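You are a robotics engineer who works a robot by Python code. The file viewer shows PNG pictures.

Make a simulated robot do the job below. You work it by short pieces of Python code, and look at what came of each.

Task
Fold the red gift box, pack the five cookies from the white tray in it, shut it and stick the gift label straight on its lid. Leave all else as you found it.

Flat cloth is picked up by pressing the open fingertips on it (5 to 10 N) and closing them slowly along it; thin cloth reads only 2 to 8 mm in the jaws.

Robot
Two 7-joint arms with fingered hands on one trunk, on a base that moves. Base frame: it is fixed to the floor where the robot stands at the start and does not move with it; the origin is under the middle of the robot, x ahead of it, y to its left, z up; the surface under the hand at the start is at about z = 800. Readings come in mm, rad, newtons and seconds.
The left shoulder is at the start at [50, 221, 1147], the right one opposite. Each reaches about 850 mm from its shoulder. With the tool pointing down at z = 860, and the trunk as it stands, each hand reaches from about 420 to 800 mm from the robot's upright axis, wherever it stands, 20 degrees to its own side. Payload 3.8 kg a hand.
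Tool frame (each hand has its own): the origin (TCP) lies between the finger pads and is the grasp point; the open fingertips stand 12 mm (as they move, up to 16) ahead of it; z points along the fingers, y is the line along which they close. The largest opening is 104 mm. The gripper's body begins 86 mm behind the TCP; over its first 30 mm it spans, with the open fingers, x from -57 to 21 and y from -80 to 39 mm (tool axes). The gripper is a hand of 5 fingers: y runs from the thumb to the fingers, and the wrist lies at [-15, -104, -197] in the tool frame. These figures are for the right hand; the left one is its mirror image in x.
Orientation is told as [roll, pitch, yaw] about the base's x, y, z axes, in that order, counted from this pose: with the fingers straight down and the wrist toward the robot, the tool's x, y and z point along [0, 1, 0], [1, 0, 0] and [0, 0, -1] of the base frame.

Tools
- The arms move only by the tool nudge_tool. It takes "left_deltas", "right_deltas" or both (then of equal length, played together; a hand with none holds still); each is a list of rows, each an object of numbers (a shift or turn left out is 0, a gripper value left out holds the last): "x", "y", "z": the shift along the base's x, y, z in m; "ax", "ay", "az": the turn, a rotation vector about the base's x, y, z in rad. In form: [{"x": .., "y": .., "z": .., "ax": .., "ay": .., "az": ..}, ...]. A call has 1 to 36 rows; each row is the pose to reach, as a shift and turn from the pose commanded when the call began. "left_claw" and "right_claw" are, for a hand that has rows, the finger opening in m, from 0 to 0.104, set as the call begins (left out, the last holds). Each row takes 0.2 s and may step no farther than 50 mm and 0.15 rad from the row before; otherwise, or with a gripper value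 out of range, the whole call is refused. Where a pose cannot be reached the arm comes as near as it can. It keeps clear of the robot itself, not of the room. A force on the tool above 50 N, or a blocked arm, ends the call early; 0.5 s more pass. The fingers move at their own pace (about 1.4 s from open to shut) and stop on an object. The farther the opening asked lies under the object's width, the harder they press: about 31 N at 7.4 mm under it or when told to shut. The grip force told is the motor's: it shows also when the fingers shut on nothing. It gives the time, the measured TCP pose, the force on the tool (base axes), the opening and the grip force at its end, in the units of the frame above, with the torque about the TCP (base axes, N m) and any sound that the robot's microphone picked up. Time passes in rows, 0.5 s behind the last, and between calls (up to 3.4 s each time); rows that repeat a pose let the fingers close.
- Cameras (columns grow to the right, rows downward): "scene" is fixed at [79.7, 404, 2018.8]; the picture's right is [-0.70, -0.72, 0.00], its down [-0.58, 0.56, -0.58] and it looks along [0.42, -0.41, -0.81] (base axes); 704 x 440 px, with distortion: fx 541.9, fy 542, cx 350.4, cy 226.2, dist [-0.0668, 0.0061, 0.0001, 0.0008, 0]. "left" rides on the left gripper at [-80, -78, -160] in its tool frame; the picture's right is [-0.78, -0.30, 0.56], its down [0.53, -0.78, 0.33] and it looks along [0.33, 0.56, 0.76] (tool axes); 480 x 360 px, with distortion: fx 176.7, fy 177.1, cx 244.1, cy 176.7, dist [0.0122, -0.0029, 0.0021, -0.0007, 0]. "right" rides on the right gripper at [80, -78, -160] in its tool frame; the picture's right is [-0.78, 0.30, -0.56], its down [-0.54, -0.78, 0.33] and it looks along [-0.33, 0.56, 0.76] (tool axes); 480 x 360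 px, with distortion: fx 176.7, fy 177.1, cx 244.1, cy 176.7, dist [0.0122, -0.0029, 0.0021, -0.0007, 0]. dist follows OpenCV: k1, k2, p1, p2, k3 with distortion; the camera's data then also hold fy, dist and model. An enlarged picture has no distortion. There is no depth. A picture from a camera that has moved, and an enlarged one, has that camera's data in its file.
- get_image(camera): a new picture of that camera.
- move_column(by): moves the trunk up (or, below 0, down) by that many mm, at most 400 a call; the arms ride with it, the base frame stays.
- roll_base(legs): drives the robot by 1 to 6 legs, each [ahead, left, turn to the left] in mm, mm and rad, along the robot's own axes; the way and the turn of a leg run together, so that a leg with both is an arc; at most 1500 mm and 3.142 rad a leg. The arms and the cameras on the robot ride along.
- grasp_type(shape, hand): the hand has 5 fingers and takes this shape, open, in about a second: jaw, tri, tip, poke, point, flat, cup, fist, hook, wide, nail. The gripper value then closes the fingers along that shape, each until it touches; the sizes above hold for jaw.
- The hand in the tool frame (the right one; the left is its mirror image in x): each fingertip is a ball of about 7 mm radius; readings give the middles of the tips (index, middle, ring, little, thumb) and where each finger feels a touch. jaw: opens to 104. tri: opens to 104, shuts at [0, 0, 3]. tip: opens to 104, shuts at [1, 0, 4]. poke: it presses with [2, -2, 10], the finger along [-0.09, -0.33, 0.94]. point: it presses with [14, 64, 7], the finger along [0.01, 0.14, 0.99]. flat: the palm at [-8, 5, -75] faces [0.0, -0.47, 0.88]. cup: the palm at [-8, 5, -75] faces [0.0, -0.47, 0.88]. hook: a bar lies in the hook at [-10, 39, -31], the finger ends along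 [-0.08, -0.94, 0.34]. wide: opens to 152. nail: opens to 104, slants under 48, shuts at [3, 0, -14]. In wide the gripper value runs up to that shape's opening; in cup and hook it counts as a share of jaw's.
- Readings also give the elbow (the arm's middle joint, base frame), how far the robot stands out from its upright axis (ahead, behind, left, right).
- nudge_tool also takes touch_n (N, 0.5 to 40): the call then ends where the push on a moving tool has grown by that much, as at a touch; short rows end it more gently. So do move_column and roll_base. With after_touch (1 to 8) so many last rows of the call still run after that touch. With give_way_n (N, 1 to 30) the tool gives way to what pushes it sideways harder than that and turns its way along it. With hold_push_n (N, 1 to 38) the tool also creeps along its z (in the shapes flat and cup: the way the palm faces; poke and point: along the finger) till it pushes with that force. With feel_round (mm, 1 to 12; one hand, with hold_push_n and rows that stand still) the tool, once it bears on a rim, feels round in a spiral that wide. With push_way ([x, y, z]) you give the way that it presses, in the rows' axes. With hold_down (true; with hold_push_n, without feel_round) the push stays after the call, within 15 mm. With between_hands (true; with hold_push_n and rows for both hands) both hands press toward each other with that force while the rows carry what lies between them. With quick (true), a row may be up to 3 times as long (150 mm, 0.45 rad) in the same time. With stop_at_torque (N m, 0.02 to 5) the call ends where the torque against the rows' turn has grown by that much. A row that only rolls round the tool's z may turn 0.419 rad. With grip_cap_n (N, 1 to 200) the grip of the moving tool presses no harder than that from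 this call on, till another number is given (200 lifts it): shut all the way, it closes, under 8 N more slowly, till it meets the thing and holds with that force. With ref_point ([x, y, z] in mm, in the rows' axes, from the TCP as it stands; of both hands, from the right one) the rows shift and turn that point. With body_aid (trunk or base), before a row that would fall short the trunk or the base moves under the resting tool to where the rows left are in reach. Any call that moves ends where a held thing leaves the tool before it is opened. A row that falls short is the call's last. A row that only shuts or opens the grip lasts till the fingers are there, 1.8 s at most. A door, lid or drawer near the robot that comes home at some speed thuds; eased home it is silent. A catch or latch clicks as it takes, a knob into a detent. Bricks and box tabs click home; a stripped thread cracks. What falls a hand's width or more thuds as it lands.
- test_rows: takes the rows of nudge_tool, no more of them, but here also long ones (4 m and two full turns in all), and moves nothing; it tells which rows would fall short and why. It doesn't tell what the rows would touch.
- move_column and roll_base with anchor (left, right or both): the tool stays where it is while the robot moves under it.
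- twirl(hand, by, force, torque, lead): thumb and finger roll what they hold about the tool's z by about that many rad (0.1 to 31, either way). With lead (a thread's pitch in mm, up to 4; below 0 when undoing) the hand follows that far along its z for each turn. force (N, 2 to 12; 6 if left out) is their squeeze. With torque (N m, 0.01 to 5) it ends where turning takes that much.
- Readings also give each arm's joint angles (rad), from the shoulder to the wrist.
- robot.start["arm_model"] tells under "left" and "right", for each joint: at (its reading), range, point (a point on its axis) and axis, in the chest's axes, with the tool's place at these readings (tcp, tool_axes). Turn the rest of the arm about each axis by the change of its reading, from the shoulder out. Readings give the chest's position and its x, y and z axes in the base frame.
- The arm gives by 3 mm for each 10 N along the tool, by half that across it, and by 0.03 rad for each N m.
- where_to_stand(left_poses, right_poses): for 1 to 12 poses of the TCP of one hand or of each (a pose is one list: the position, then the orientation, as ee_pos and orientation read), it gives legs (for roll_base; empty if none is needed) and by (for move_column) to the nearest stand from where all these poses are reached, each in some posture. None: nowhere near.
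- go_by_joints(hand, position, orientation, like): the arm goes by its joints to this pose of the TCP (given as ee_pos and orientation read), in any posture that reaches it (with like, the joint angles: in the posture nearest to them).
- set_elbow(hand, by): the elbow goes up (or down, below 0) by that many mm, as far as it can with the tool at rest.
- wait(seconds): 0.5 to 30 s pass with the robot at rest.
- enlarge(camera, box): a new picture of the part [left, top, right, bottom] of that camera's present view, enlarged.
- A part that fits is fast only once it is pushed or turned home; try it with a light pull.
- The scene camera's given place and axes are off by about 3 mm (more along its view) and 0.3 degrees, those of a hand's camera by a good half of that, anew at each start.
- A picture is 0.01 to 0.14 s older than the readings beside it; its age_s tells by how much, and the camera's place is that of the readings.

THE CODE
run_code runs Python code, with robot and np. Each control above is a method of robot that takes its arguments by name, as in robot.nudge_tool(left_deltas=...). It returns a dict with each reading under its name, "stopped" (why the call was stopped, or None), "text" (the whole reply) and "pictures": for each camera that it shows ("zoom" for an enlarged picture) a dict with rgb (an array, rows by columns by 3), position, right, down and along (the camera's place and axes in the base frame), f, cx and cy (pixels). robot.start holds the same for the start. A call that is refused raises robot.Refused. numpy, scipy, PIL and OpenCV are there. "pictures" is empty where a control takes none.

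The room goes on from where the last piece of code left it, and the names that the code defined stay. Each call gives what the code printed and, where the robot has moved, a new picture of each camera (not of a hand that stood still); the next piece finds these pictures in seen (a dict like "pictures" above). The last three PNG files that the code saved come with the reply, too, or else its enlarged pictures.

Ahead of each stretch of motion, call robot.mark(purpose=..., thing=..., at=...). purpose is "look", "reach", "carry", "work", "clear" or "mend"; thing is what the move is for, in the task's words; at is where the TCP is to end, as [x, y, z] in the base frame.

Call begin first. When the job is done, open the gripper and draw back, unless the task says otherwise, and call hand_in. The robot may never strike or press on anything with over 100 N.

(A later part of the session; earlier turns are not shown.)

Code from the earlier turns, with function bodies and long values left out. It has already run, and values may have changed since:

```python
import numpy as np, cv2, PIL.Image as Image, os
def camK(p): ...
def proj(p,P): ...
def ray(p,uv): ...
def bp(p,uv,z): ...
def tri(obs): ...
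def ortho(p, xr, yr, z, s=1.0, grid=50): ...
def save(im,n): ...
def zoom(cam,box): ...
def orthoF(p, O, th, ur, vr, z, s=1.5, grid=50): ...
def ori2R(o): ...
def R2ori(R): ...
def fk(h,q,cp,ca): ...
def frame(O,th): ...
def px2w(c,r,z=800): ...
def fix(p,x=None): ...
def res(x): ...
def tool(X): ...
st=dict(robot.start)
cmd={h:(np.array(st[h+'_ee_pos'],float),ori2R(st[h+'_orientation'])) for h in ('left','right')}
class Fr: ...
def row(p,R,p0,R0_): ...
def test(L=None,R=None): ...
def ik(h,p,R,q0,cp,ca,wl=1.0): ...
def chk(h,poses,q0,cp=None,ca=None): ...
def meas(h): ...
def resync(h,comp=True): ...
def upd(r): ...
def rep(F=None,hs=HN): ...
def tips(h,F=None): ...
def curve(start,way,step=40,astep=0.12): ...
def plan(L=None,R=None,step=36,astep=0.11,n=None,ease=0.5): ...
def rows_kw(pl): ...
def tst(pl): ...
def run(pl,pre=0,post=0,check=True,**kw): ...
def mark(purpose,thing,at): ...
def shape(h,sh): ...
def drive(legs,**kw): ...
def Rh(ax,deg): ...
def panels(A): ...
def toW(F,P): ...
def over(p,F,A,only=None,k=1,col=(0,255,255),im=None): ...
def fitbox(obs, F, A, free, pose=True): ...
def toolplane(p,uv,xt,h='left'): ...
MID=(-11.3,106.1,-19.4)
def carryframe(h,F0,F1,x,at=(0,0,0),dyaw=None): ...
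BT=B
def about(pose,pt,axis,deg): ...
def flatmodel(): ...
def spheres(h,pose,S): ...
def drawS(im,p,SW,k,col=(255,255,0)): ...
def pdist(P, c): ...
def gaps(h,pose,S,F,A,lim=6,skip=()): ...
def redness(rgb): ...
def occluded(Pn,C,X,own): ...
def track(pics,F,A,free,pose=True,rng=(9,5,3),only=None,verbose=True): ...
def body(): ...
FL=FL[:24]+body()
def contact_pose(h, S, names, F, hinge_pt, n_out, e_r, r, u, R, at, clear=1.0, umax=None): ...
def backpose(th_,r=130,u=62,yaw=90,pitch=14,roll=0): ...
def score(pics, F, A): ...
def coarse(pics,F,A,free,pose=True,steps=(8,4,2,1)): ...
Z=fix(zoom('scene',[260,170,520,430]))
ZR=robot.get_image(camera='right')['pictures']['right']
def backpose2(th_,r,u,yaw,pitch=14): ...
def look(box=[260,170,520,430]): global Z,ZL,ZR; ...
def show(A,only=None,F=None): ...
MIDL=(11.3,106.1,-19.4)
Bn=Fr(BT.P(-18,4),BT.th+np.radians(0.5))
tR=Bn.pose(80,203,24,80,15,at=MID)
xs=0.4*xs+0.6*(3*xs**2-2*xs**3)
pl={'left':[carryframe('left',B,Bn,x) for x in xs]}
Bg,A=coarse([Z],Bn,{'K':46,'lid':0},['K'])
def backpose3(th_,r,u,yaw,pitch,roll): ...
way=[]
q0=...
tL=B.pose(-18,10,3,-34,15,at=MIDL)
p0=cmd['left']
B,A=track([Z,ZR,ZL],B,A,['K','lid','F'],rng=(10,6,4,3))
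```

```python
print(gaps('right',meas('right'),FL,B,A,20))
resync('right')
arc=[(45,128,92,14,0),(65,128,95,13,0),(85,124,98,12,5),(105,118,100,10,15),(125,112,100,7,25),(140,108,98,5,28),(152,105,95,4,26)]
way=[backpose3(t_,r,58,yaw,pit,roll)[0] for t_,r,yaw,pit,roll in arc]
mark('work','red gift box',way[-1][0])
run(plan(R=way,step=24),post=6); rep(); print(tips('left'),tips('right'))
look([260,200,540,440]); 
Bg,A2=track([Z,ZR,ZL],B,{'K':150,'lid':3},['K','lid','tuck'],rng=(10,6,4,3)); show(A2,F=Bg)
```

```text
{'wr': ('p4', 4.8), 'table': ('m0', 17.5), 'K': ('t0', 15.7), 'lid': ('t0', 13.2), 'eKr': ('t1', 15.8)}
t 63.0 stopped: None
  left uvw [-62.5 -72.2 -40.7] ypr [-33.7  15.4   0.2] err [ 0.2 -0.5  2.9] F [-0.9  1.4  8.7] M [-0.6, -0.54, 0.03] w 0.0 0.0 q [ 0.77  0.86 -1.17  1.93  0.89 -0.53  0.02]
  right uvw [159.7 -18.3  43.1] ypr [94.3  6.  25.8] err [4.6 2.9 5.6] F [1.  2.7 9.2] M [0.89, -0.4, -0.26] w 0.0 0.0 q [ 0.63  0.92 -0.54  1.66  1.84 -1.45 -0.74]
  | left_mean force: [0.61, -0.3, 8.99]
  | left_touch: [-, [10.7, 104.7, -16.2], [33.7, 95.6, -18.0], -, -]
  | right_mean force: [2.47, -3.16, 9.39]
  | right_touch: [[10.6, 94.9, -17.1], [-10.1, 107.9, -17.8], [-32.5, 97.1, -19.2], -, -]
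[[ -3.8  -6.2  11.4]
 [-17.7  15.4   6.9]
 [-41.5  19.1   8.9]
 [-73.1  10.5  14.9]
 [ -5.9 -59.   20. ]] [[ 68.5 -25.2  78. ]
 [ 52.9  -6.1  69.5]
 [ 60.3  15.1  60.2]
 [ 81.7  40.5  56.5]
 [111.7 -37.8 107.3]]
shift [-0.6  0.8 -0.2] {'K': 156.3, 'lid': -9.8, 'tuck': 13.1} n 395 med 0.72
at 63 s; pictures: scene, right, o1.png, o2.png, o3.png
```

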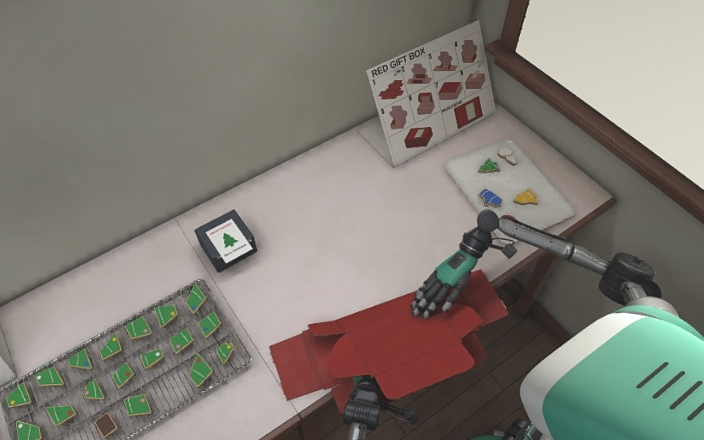

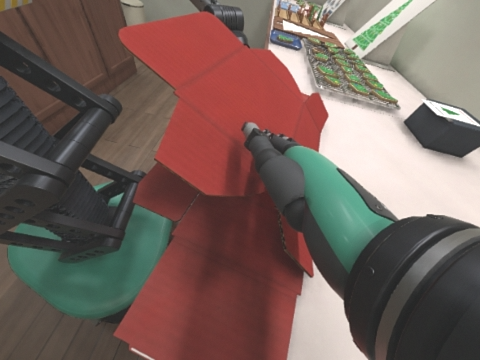

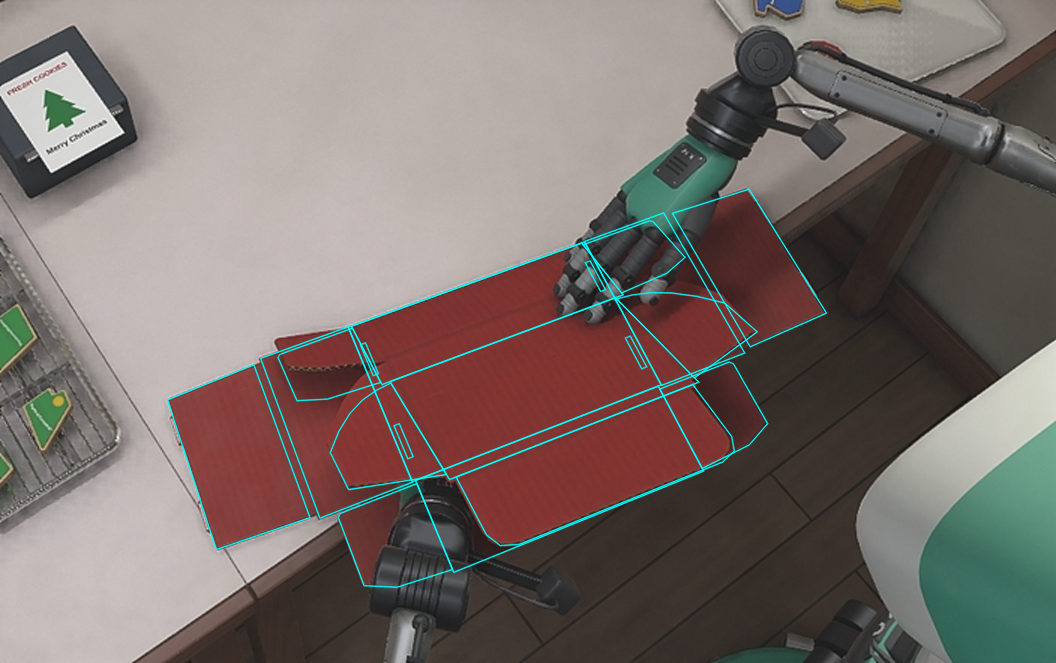

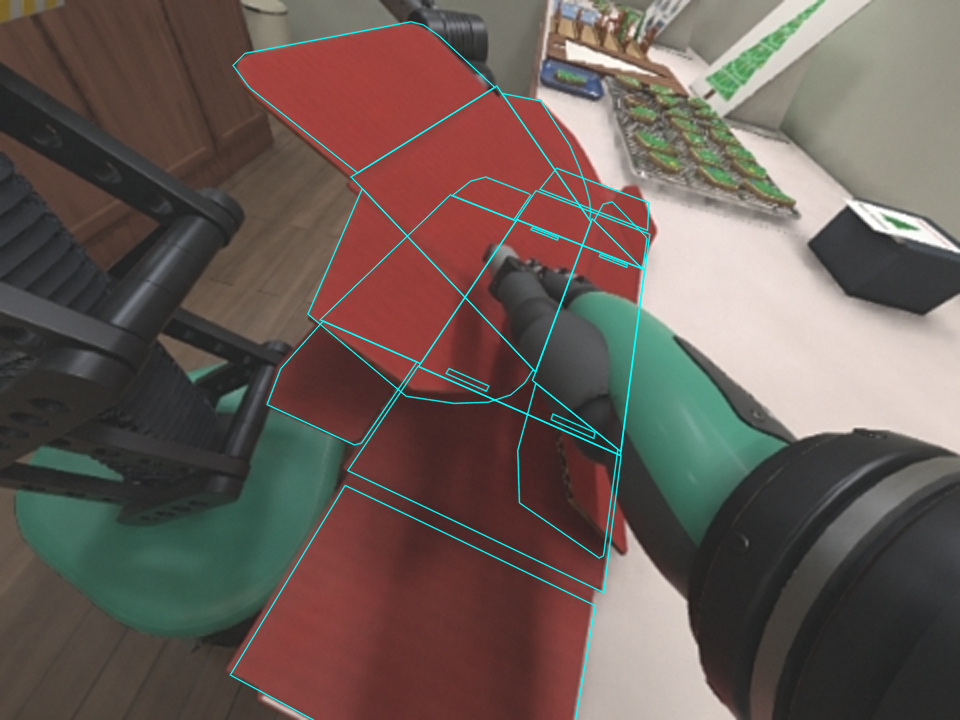

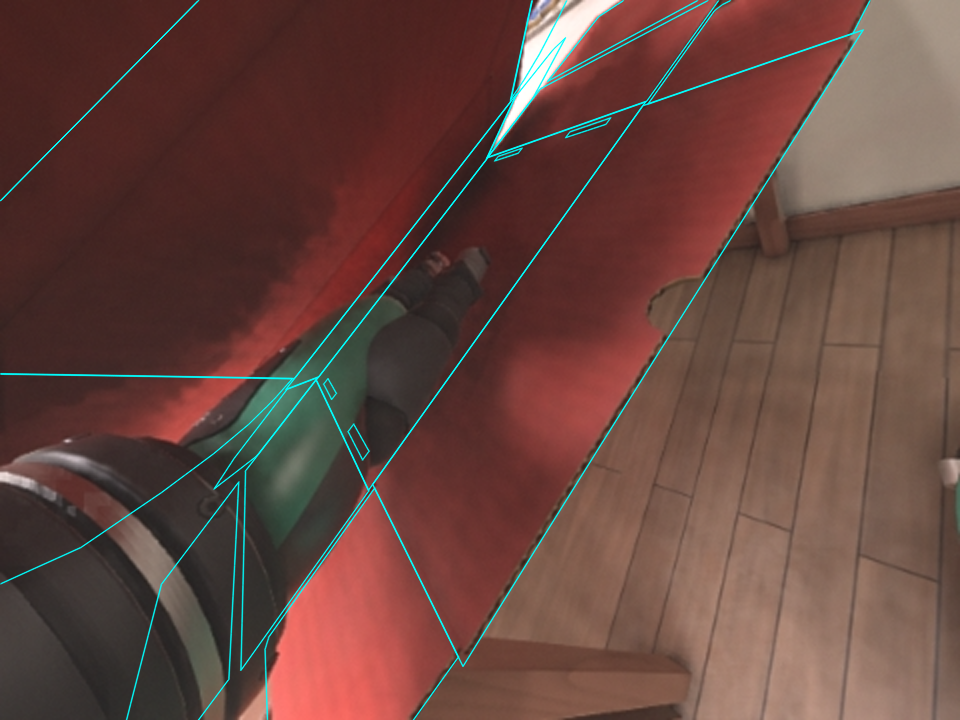

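```python
Bg,A2=coarse([Z],B,{'K':140,'lid':10,'eKl':-15,'eKr':-15},['K','lid','eKl','tuck'],pose=False,steps=(4,2,1))
Bg,A2=track([Z,ZR],B,A2,['K','lid','tuck','eKl','eKr'],rng=(6,4,3),pose=False)
Z2=fix(zoom('scene',[290,300,380,370])); save(over(Z2,B,A2,k=1.3),'o1.png'); save(Z2['rgb'],'o2.png'); save(over(ZR,B,A2,k=2),'o3.png')
```

```text
coarse [0. 0. 0.] {'K': np.float64(143.0), 'lid': np.float64(11.0), 'eKl': np.float64(-11.0), 'tuck': np.float64(0.0)} 1575.5
shift [0. 0. 0.] {'K': 141.9, 'lid': 14.1, 'tuck': 0.5, 'eKl': -11.7, 'eKr': -12.4} n 313 med 1.0
at 63 s; pictures: o1.png, o2.png, o3.png
```

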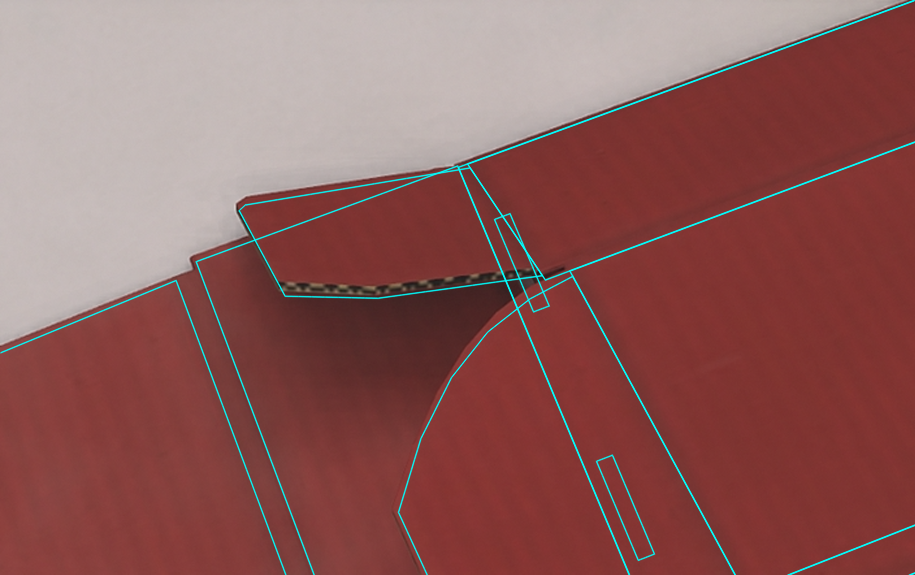

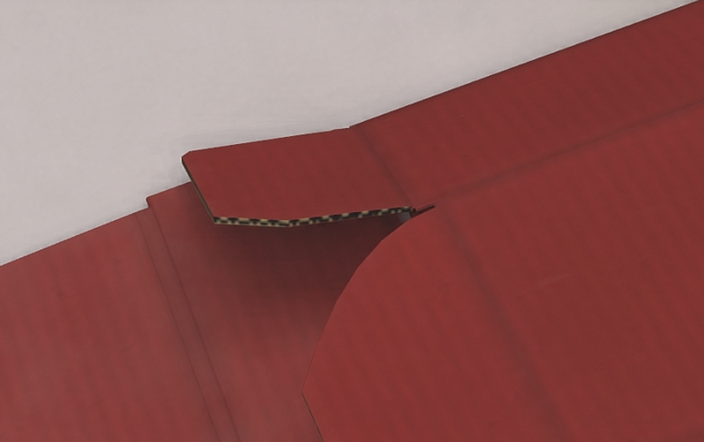

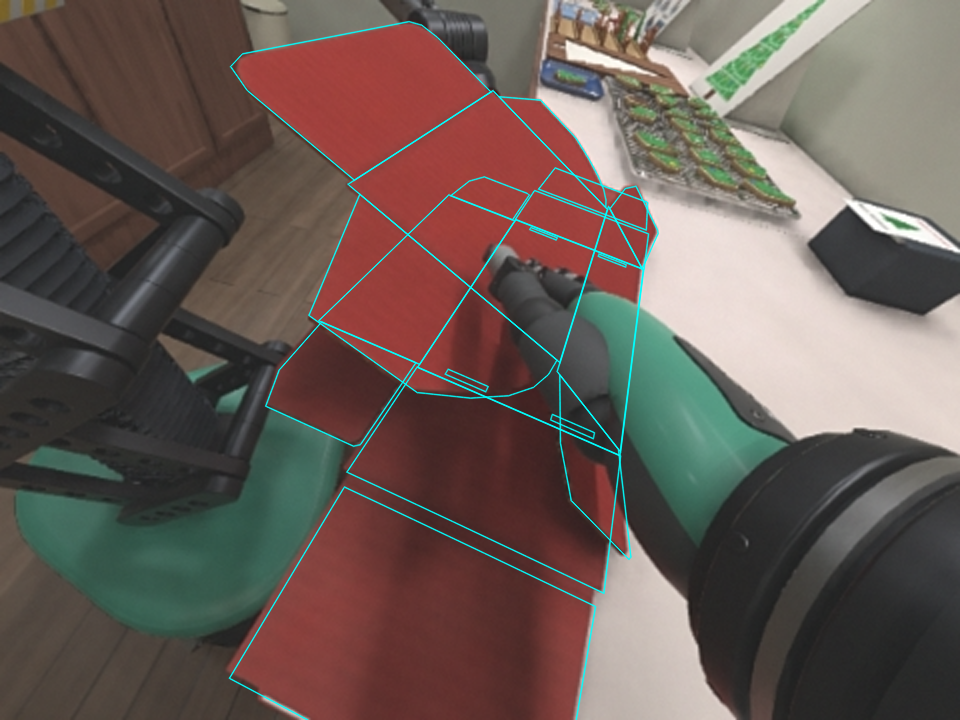

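```python
way=[backpose3(t_,r,58,yaw,pit,roll)[0] for t_,r,yaw,pit,roll in [(140,108,98,5,28),(125,112,100,7,25),(105,118,100,10,15),(85,120,98,12,5),(72,120,95,13,0)]]
mark('clear','red gift box',way[-1][0])
run(plan(R=way,step=24),post=3); rep(); print(tips('right'))
look([260,130,540,430])
_,A=coarse([Z],B,{'K':75,'lid':2,'eKl':0,'eKr':0},['K','lid'],pose=False,steps=(4,2,1))
B,A=track([Z,ZR,ZL],B,A,['K','lid','eKl','eKr'],rng=(8,5,3)); show(A); print(gaps('right',meas('right'),FL,B,A,20))
```

```text
t 65.9 stopped: None
  left uvw [-62.5 -71.7 -40.3] ypr [-33.7  15.5   0.2] err [ 0.6 -0.7  3.3] F [1.5 1.1 9.2] M [-0.61, -0.54, -0.03] w 96.0 0.1 q [ 0.77  0.86 -1.17  1.93  0.89 -0.52  0.02]
  right uvw [155.4 170.7  55.4] ypr [95.1 13.   0.1] err [3.9 0.8 1.2] F [ 0.4  0.6 -0.3] M [0.04, 0.02, -0.02] w 96.4 0.1 q [ 0.95  0.7  -0.52  1.09  1.67 -1.39 -1.25]
  | left_mean force: [0.48, -1.04, 9.11]
  | left_touch: [-, [11.0, 104.7, -14.4], -, -, -]
  | right_mean force: [0.76, -0.01, 0.11]
  | right_touch: [-, -, -, -, [49.7, 62.5, -48.2]]
[[ 68.3 152.1 101.4]
 [ 55.8 173.2  98.6]
 [ 63.4 194.4  99.6]
 [ 87.3 219.1 104. ]
 [114.5 126.2 114.1]]
coarse [0. 0. 0.] {'K': np.float64(73.0), 'lid': np.float64(1.0)} 1538.5
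shift [-0.8  0.3 -0.3] {'K': 70.4, 'lid': 4.2, 'eKl': -0.1, 'eKr': -2.4} n 463 med 0.92
{'lid': ('t0', 5.9), 'wr': ('t1', 3.1)}
at 66 s; pictures: scene, right, left, o1.png, o2.png, o3.png
```

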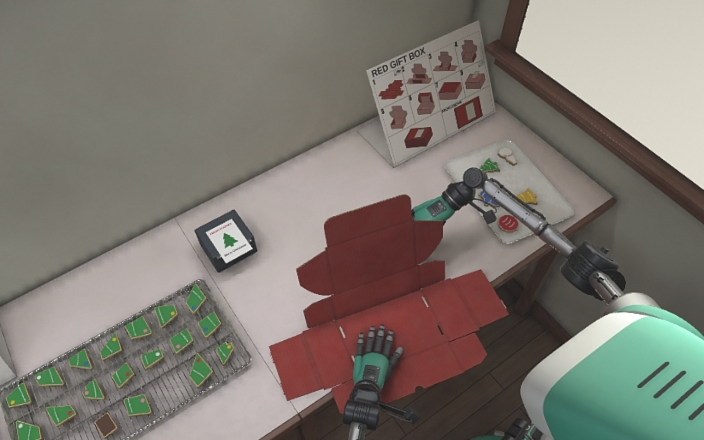

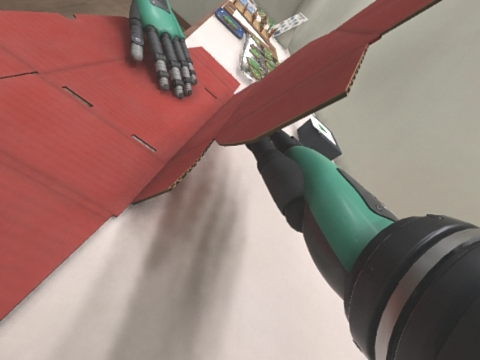

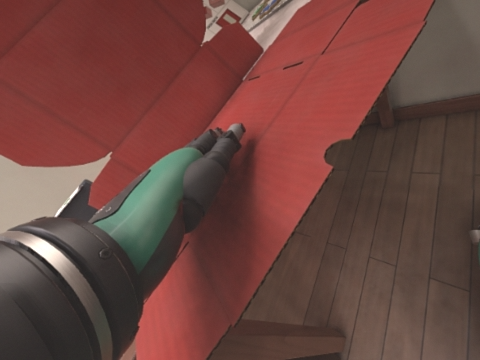

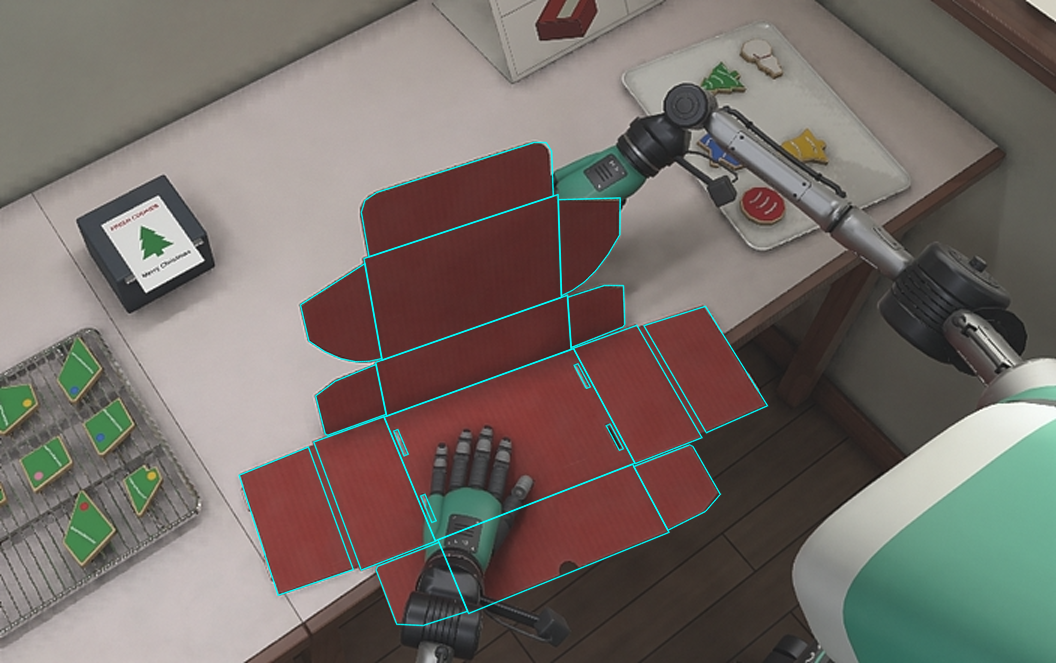

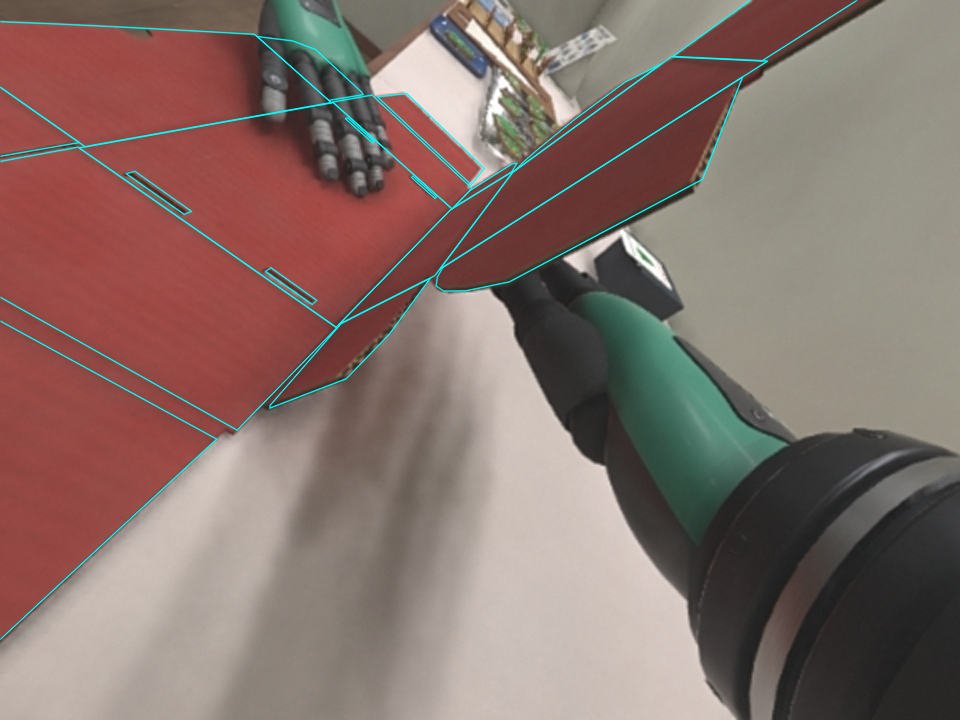

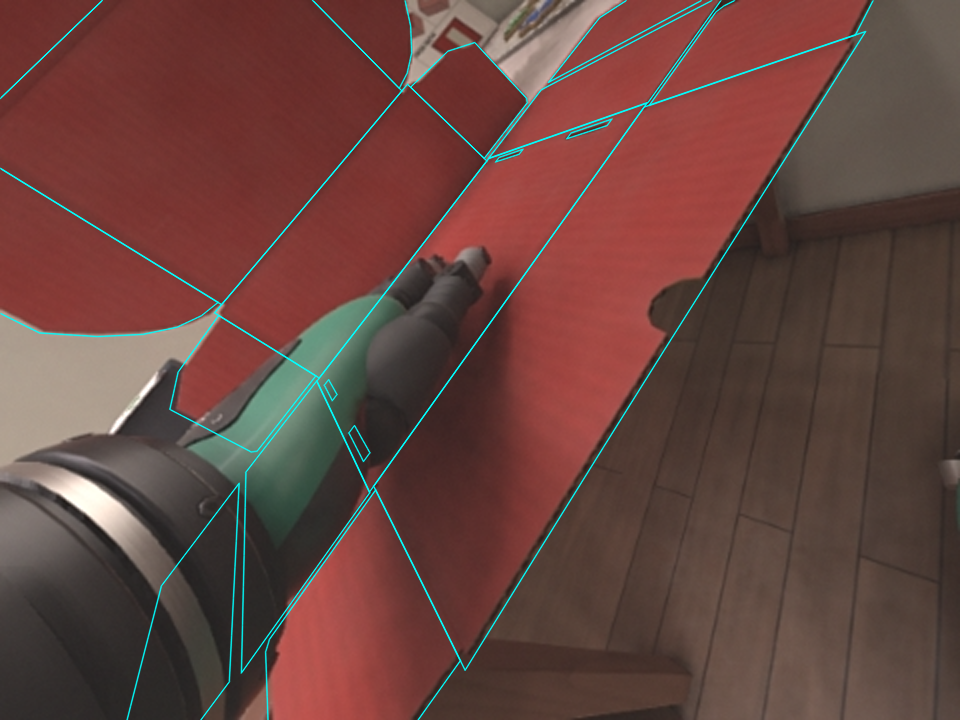

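```python
def earframe(wall,sg,K,phi):
    # wall 'K' (back) or 'F' (front); returns hinge point, radial dir along the wall, dir along the ear, ear's outer normal
    t=np.radians(K); f=np.radians(phi); sv=1 if wall=='K' else -1
    er=np.array([0,sv*np.cos(t),np.sin(t)]); nin=np.array([0,-sv*np.sin(t),np.cos(t)]); eo=np.array([sg,0,0.])
    return np.array([sg*115.5,sv*77,2.]),er,eo*np.cos(f)+nin*np.sin(f),eo*np.sin(f)-nin*np.cos(f)
def touch_pose(h,S,F,A,panel,pt,no,R,at,clear=0.0):
    # put 'at' over pt, then slide along the outer normal until the hand just touches the panel
    P=panels(A)[panel]; p=toW(F,pt+no*70)-R@np.array(at,float); tot=70
    for _ in range(60):
        ds=[(pdist(P,F.inv(c))-r-2-clear,n) for n,c,r in spheres(h,(p,R),S[:24])]; d,n=min(ds)
        if abs(d)<0.1 or tot<-15: break
        p=p-F.V(*no)*d; tot-=d
    return (p,R),n
def earpose(h,wall,sg,K,phi,s_,r,yaw,pit,roll=0,clear=0,S=None,at=None):
    H,er,es,no=earframe(wall,sg,K,phi); nm='e'+wall+('r' if sg>0 else 'l'); A_={wall:K,nm:phi}
    at=at if at is not None else (MID if h=='right' else MIDL)
    p,n=touch_pose(h,S or FL,B,A_,nm,H+er*r+es*s_,no,B.R(yaw,pit,roll),at,clear); return p,n,A_
q0=np.array(st['right_joint angles']); wayE=[]
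for K_,phi,s_,r,yaw,pit,cl in ((54,-2,52,42,92,14,4),(76,18,52,42,96,13,0),(66,50,50,42,96,10,0),(55,90,50,42,85,5,0),(46,125,50,42,62,-3,0),(38,155,50,44,42,-10,0),(34,170,50,45,34,-14,0)):
    p,n,A_=earpose('right','K',1,K_,phi,s_,r,yaw,pit,clear=cl); wayE.append(p); print(K_,phi,n,B.inv(p[0]+p[1]@MID).round(),gaps('right',p,FL,B,A_,5)); q0=chk('right',[p],q0)
def hgap(pl_,pr_,SL,SR):
    a=spheres('left',pl_,SL); b=spheres('right',pr_,SR)
    return min((round(float(np.linalg.norm(c-d)-r-s_),1),n,m) for n,c,r in a for m,d,s_ in b)
print([hgap(meas('left'),p,FL,FL) for p in wayE])
```

```text
54 -2 i0.22 [166. 131.  15.] {}
   r [ 0.52  0.89 -0.33  1.24  1.83 -1.29 -1.45] err 0.0 elbow [  62. -444.  981.] wrist [ 386. -488.  936.]
76 18 i0 [173.  95.  41.] {'eKr': ('i0', 1.0)}
   r [ 0.42  0.99 -0.27  1.41  1.87 -1.32 -1.4 ] err 0.0 elbow [  39. -462.  994.] wrist [ 367. -484.  967.]
66 50 i0 [157.  66.  53.] {'eKr': ('i0', 1.0)}
   r [ 0.32  1.06 -0.23  1.61  1.84 -1.25 -1.26] err 0.0 elbow [  20. -475. 1007.] wrist [ 348. -451.  991.]
55 90 m0 [125.  60.  65.] {'eKr': ('m0', 1.0)}
   r [ 0.22  1.16 -0.21  1.9   1.67 -1.06 -0.84] err 0.0 elbow [   4. -488. 1028.] wrist [ 319. -391. 1024.]
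46 125 m0 [94. 73. 64.] {'eKr': ('m0', 1.0)}
   r [ 0.45  1.22 -0.49  2.16  1.18 -1.03  0.03] err 0.0 elbow [  25. -492. 1046.] wrist [ 290. -297. 1053.]
38 155 m0 [74. 94. 52.] {'eKr': ('m0', 1.0)}
   r [ 0.86  1.05 -0.9   2.15  0.92 -1.3   0.62] err 0.0 elbow [  88. -464. 1035.] wrist [ 305. -218. 1064.]
34 170 m0 [ 68. 104.  42.] {'eKr': ('m0', 1.0)}
   r [ 1.18  1.   -1.22  2.06  0.97 -1.33  0.84] err 0.0 elbow [ 127. -453. 1063.] wrist [ 325. -190. 1065.]
[(202.3, 'i0', 'i0'), (192.8, 'i0', 'm0'), (168.4, 'i0', 'm0'), (141.5, 'i0', 'm0'), (112.8, 'i0', 'i0'), (95.3, 'i0', 't0'), (86.1, 'i0', 't0')]
at 66 s; pictures: none, as the robot has not moved
```

```python
resync('right')
way=[backpose3(58,120,62,93,13,0)[0],backpose3(46,112,85,92,13,0)[0],B.pose(166,168,30,92,12,at=MID)]
for p in way: print(B.inv(p[0]+p[1]@MID).round(),gaps('right',p,FL,B,{'K':52},10))
mark('reach','red gift box',way[-1][0])
run(plan(R=way,step=24),post=0); rep(); print(tips('right'))
look([260,130,540,430])
_,A=coarse([Z],B,{'K':55,'lid':2,'eKl':0,'eKr':0},['K','lid'],pose=False,steps=(4,2,1))
B,A=track([Z,ZR,ZL],B,A,['K','lid','eKl','eKr'],rng=(8,5,3)); show(A); print(gaps('right',meas('right'),FL,B,A,20))
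```

```text
[ 62. 193.  70.] {'wr': ('t1', -10.6), 'lid': ('t0', 2.6)}
[ 85. 198.  40.] {}
[166. 168.  30.] {}
t 68.0 stopped: None
  left uvw [-61.3 -72.3 -40.3] ypr [-33.5  15.5   0.2] err [ 0.6 -0.7  3.3] F [0.4 1.  8.6] M [-0.67, -0.53, 0.01] w 96.0 0.0 q [ 0.77  0.86 -1.17  1.93  0.89 -0.52  0.02]
  right uvw [268.5 158.7 -10.6] ypr [91.7 12.1  0.2] err [-2.3 -1.7  0.4] F [-0.3  0.2 -0.2] M [0.03, 0.0, 0.04] w 96.4 0.1 q [ 0.72  0.86 -0.43  1.07  1.79 -1.36 -1.46]
  | left_touch: [-, [11.3, 104.1, -14.4], -, -, -]
[[179.8 145.2  34.1]
 [168.6 167.1  31.1]
 [177.4 187.8  32.2]
 [202.6 211.1  36.9]
 [224.2 116.7  47.4]]
coarse [0. 0. 0.] {'K': np.float64(66.0), 'lid': np.float64(4.0)} 1485.0
shift [-0.1  0.1 -0. ] {'K': 65.3, 'lid': 3.4, 'eKl': -0.1, 'eKr': -2.3} n 425 med 0.87
{}
at 68 s; pictures: scene, right, o1.png, o2.png, o3.png
```

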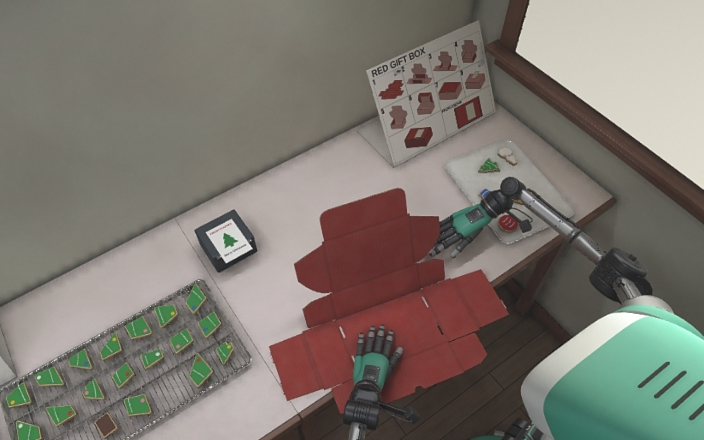

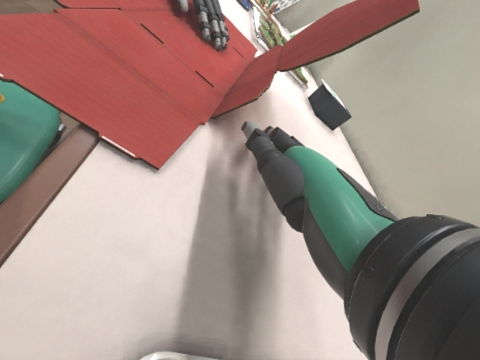

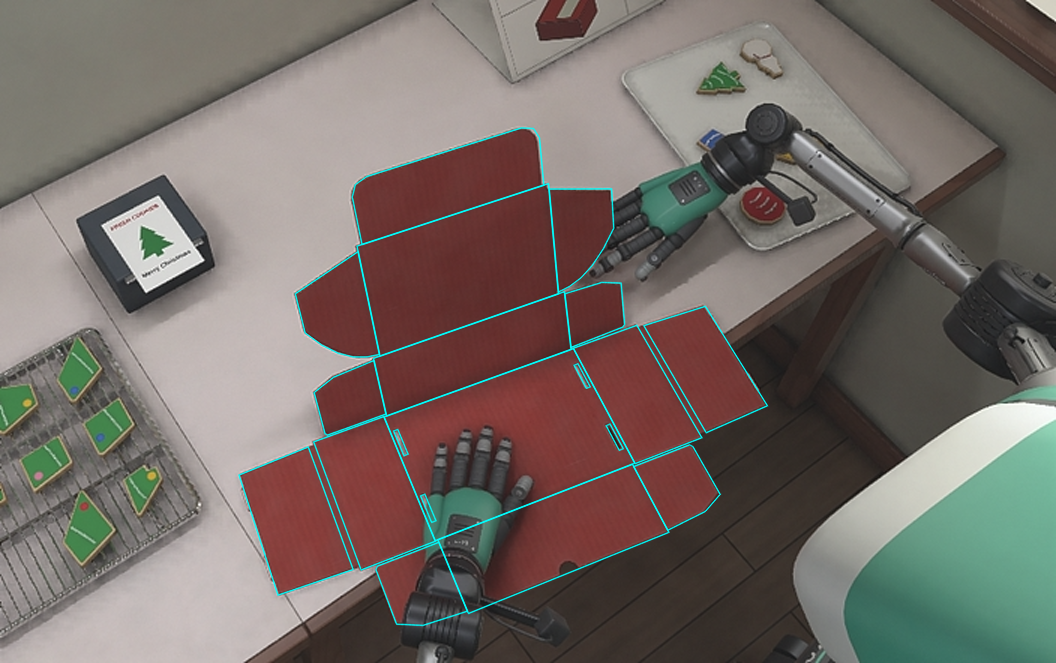

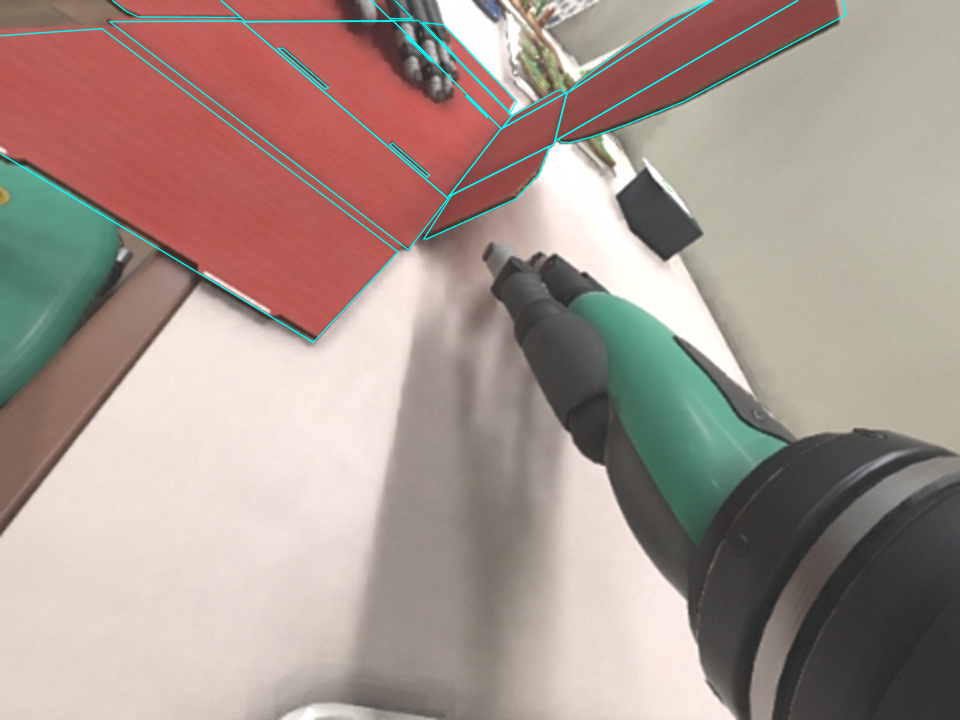

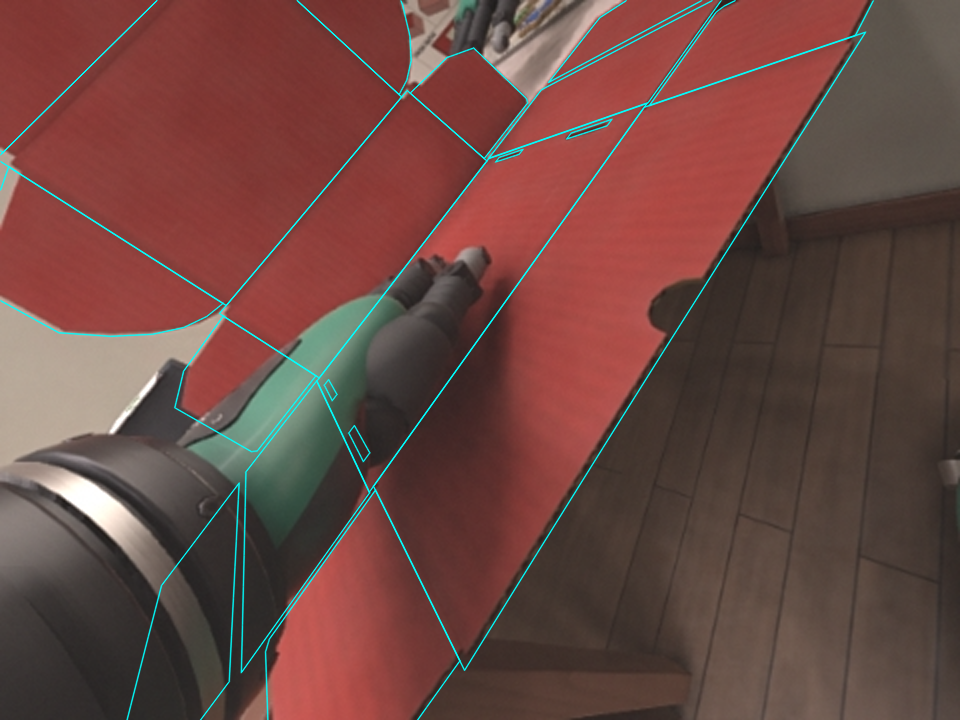

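```python
look([260,130,540,430]); _,A1=track([Z,ZR,ZL],B,A,['K','lid'],rng=(5,3),pose=False)
wayE=[]
for K_,phi,s_,r,yaw,pit,cl in ((65,-2,52,46,92,13,3),(84,18,52,44,96,13,0),(76,50,50,42,96,10,0),(66,90,50,42,85,5,0),(57,125,50,42,62,-3,0),(50,155,50,44,42,-10,0),(46,172,50,45,34,-14,0)):
    p,n,A_=earpose('right','K',1,K_,phi,s_,r,yaw,pit,clear=cl); wayE.append(p); print(K_,phi,n,B.inv(p[0]+p[1]@MID).round(),gaps('right',p,FL,B,A_,5))
mark('work','red gift box',wayE[-1][0])
run(plan(R=wayE,step=22,astep=0.1),post=4); rep(); print(tips('right'))
look([260,130,540,430])
_,A=coarse([Z],B,{'K':50,'lid':3,'eKl':0,'eKr':165},['K'],pose=False,steps=(4,2,1))
B,A=track([Z,ZR,ZL],B,A,['K','lid'],rng=(8,5,3)); show(A); print(gaps('right',meas('right'),FL,B,A,20))
```

```text
shift [0. 0. 0.] {'K': 65.3, 'lid': 3.5} n 425 med 0.86
65 -2 i0.22 [166. 129.  28.] {'eKr': ('i0.22', 4.1)}
84 18 i0 [173.  90.  45.] {'eKr': ('i0', 1.0)}
76 50 i0 [157.  58.  50.] {'eKr': ('i0', 1.0)}
66 90 m0 [124.  48.  61.] {'eKr': ('m0', 1.0)}
57 125 m0 [94. 61. 62.] {'eKr': ('m0', 1.0)}
50 155 m0 [74. 83. 55.] {'eKr': ('m0', 1.0)}
46 172 m0 [67. 97. 45.] {'eKr': ('m0', 1.0)}
t 72.9 stopped: None
  left uvw [-61.5 -72.8 -40.4] ypr [-33.4  15.5   0.2] err [ 0.4 -0.3  3.2] F [-0.7  0.2  8.6] M [-0.7, -0.55, 0.01] w 96.0 0.0 q [ 0.76  0.86 -1.17  1.93  0.89 -0.52  0.02]
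  right uvw [120.8   1.8  53.2] ypr [ 34.  -13.9  -0.1] err [-0.6 -2.7  1. ] F [ 0.  -0.3  0.8] M [-0.02, -0.09, -0.03] w 0.0 0.1 q [ 0.69  0.78 -0.65  2.1   0.76 -1.6   0.64]
  | left_mean force: [0.38, 0.02, 8.83]
  | left_touch: [-, [9.6, 105.5, -14.9], -, -, -]
  | right_mean force: [-0.56, -0.09, 0.58]
  | right_touch: [-, [-15.3, 113.8, -19.0], -, -, -]
[[ 56.   78.1  54.9]
 [ 69.5  97.5  48.5]
 [ 91.2 102.3  52.2]
 [121.6  97.4  67.9]
 [ 49.8  34.   85.1]]
coarse [0. 0. 0.] {'K': np.float64(31.0)} 1932.0
shift [ 0.3 -0.4 -0. ] {'K': 33.7, 'lid': 4.4} n 464 med 0.87
{'eKr': ('m0', 4.7), 'K': ('m0', 17.5)}
at 73 s; pictures: scene, right, o1.png, o2.png, o3.png
```

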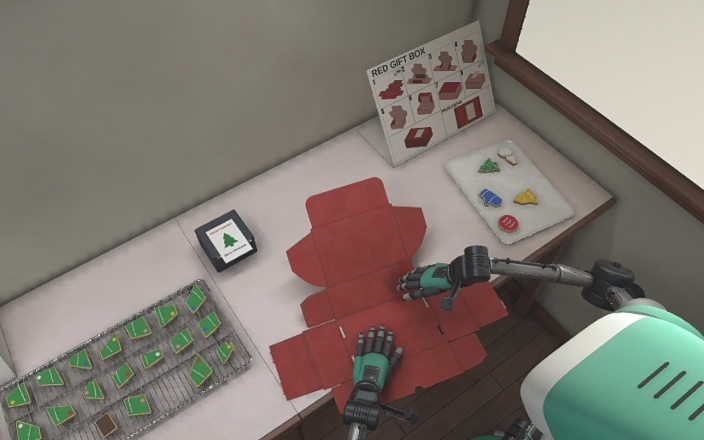

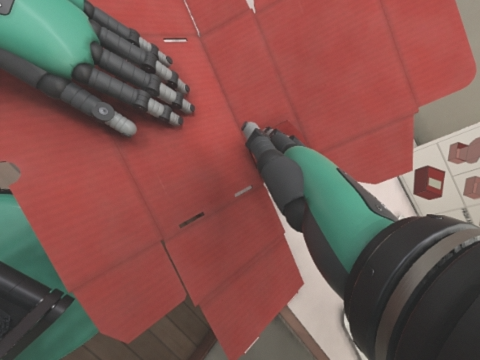

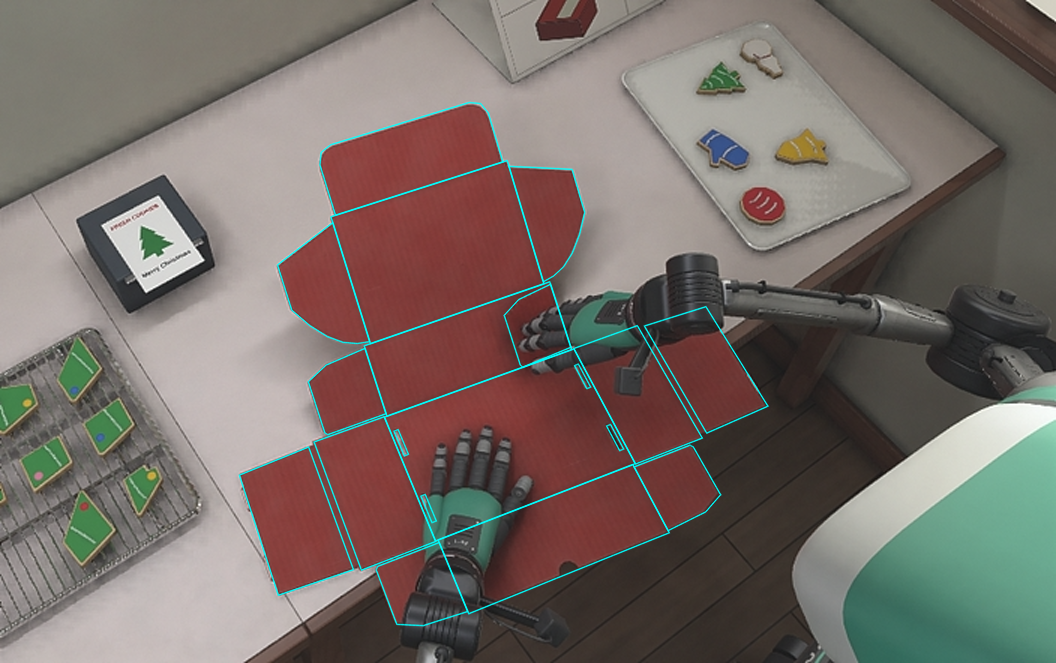

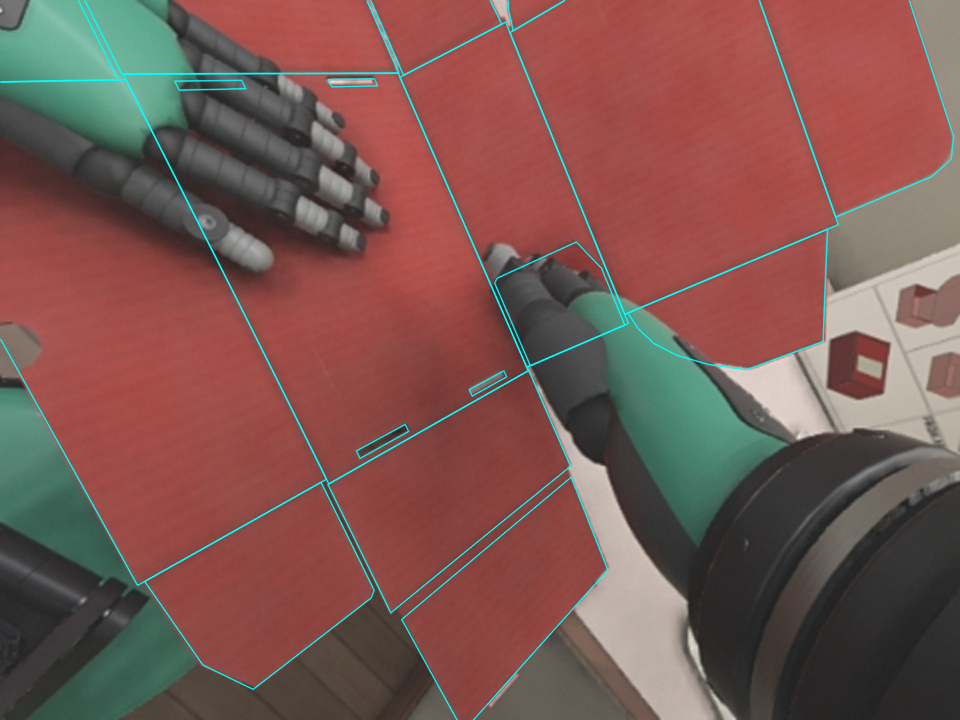

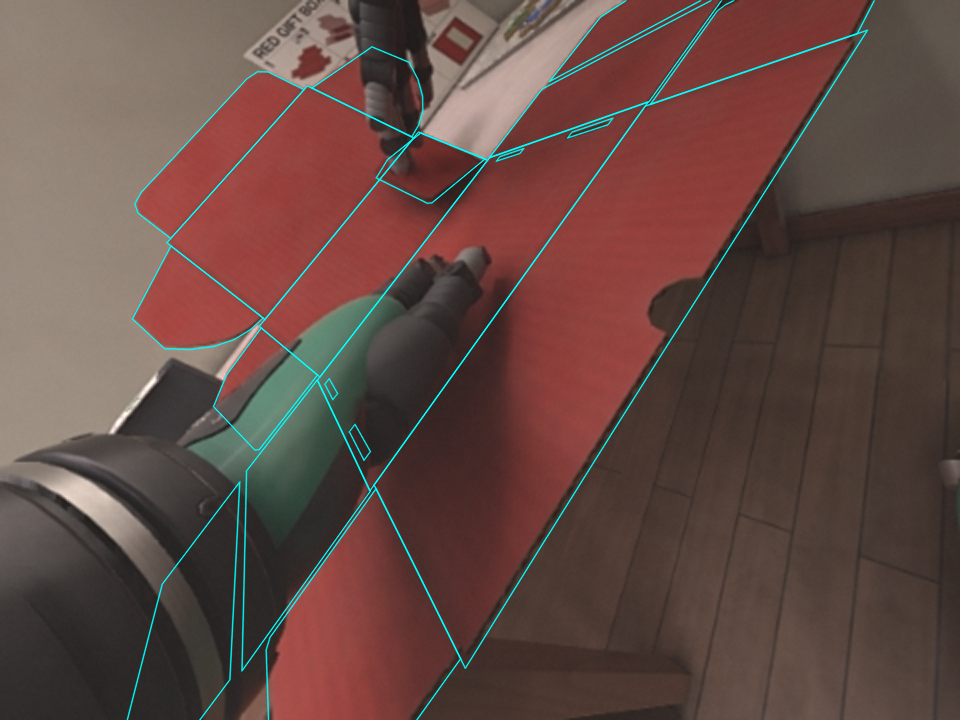

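```python
p0=cmd['right']; nin=np.array([0,-np.sin(np.radians(32)),np.cos(np.radians(32))])
push=(p0[0]-B.V(*nin)*11,p0[1])
run(plan(R=[push],step=6),post=3); rep(hs=['right'])
look([300,230,480,350]); _,A1=track([Z,ZR,ZL],B,dict(A,K=29),['K','lid'],rng=(8,5,3),pose=False); save(over(ZL,B,dict(A1,eKr=170),k=2),'o0.png')
way=[earpose('right','K',1,K_,phi,s_,r,yaw,pit,clear=cl)[0] for K_,phi,s_,r,yaw,pit,cl in ((46,160,50,45,38,-12,0),(57,125,50,44,50,-6,0),(64,90,50,44,58,-2,0),(65,68,52,46,60,0,6))]
mark('clear','red gift box',way[-1][0])
run(plan(R=way,step=26,astep=0.12)); rep(hs=['right']); print(tips('right'))
look([260,130,540,430])
_,A=coarse([Z],B,{'K':62,'lid':3,'eKl':0,'eKr':88},['K'],pose=False,steps=(4,2,1))
B,A=track([Z,ZR,ZL],B,A,['K','lid','eKr'],rng=(10,6,4,3)); show(A); print(gaps('right',meas('right'),FL,B,A,20))
```

```text
t 74.2 stopped: None
  right uvw [119.8   6.8  42.5] ypr [ 34.2 -13.9  -0.1] err [-1.5 -1.6 -0.4] F [-0.  -0.2  0.4] M [0.0, -0.06, 0.03] w 0.0 0.1 q [ 0.68  0.78 -0.66  2.07  0.74 -1.57  0.62]
  | left_mean force: [0.27, -0.5, 8.82]
  | left_touch: [-, [10.4, 104.6, -15.4], -, -, -]
  | right_mean force: [-0.53, 0.2, 1.03]
  | right_touch: [-, [-14.4, 113.5, -18.1], -, -, -]
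shift [0. 0. 0.] {'K': 31.8, 'lid': 3.7} n 321 med 0.68
t 76.2 stopped: None
  right uvw [247.   -1.1  38.9] ypr [60.1  0.1  0.1] err [-0.5 -0.7 -1.5] F [-0.6  0.2  0.6] M [-0.01, 0.0, 0.0] w 0.0 0.0 q [ 0.11  1.77 -0.42  2.24  1.44 -0.44  0.02]
  | left_touch: [-, [11.4, 105.2, -15.1], -, -, -]
[[158.2  37.2  64.7]
 [162.5  60.2  55.6]
 [178.5  74.8  62. ]
 [210.5  83.5  73.2]
 [177.5  -8.2  86.1]]
coarse [0. 0. 0.] {'K': np.float64(31.0)} 1722.0
shift [-0.4 -0.6  0.1] {'K': 35.8, 'lid': 1.9, 'eKr': 92.3} n 557 med 1.07
{}
at 76 s; pictures: scene, right, o1.png, o2.png, o3.png
```

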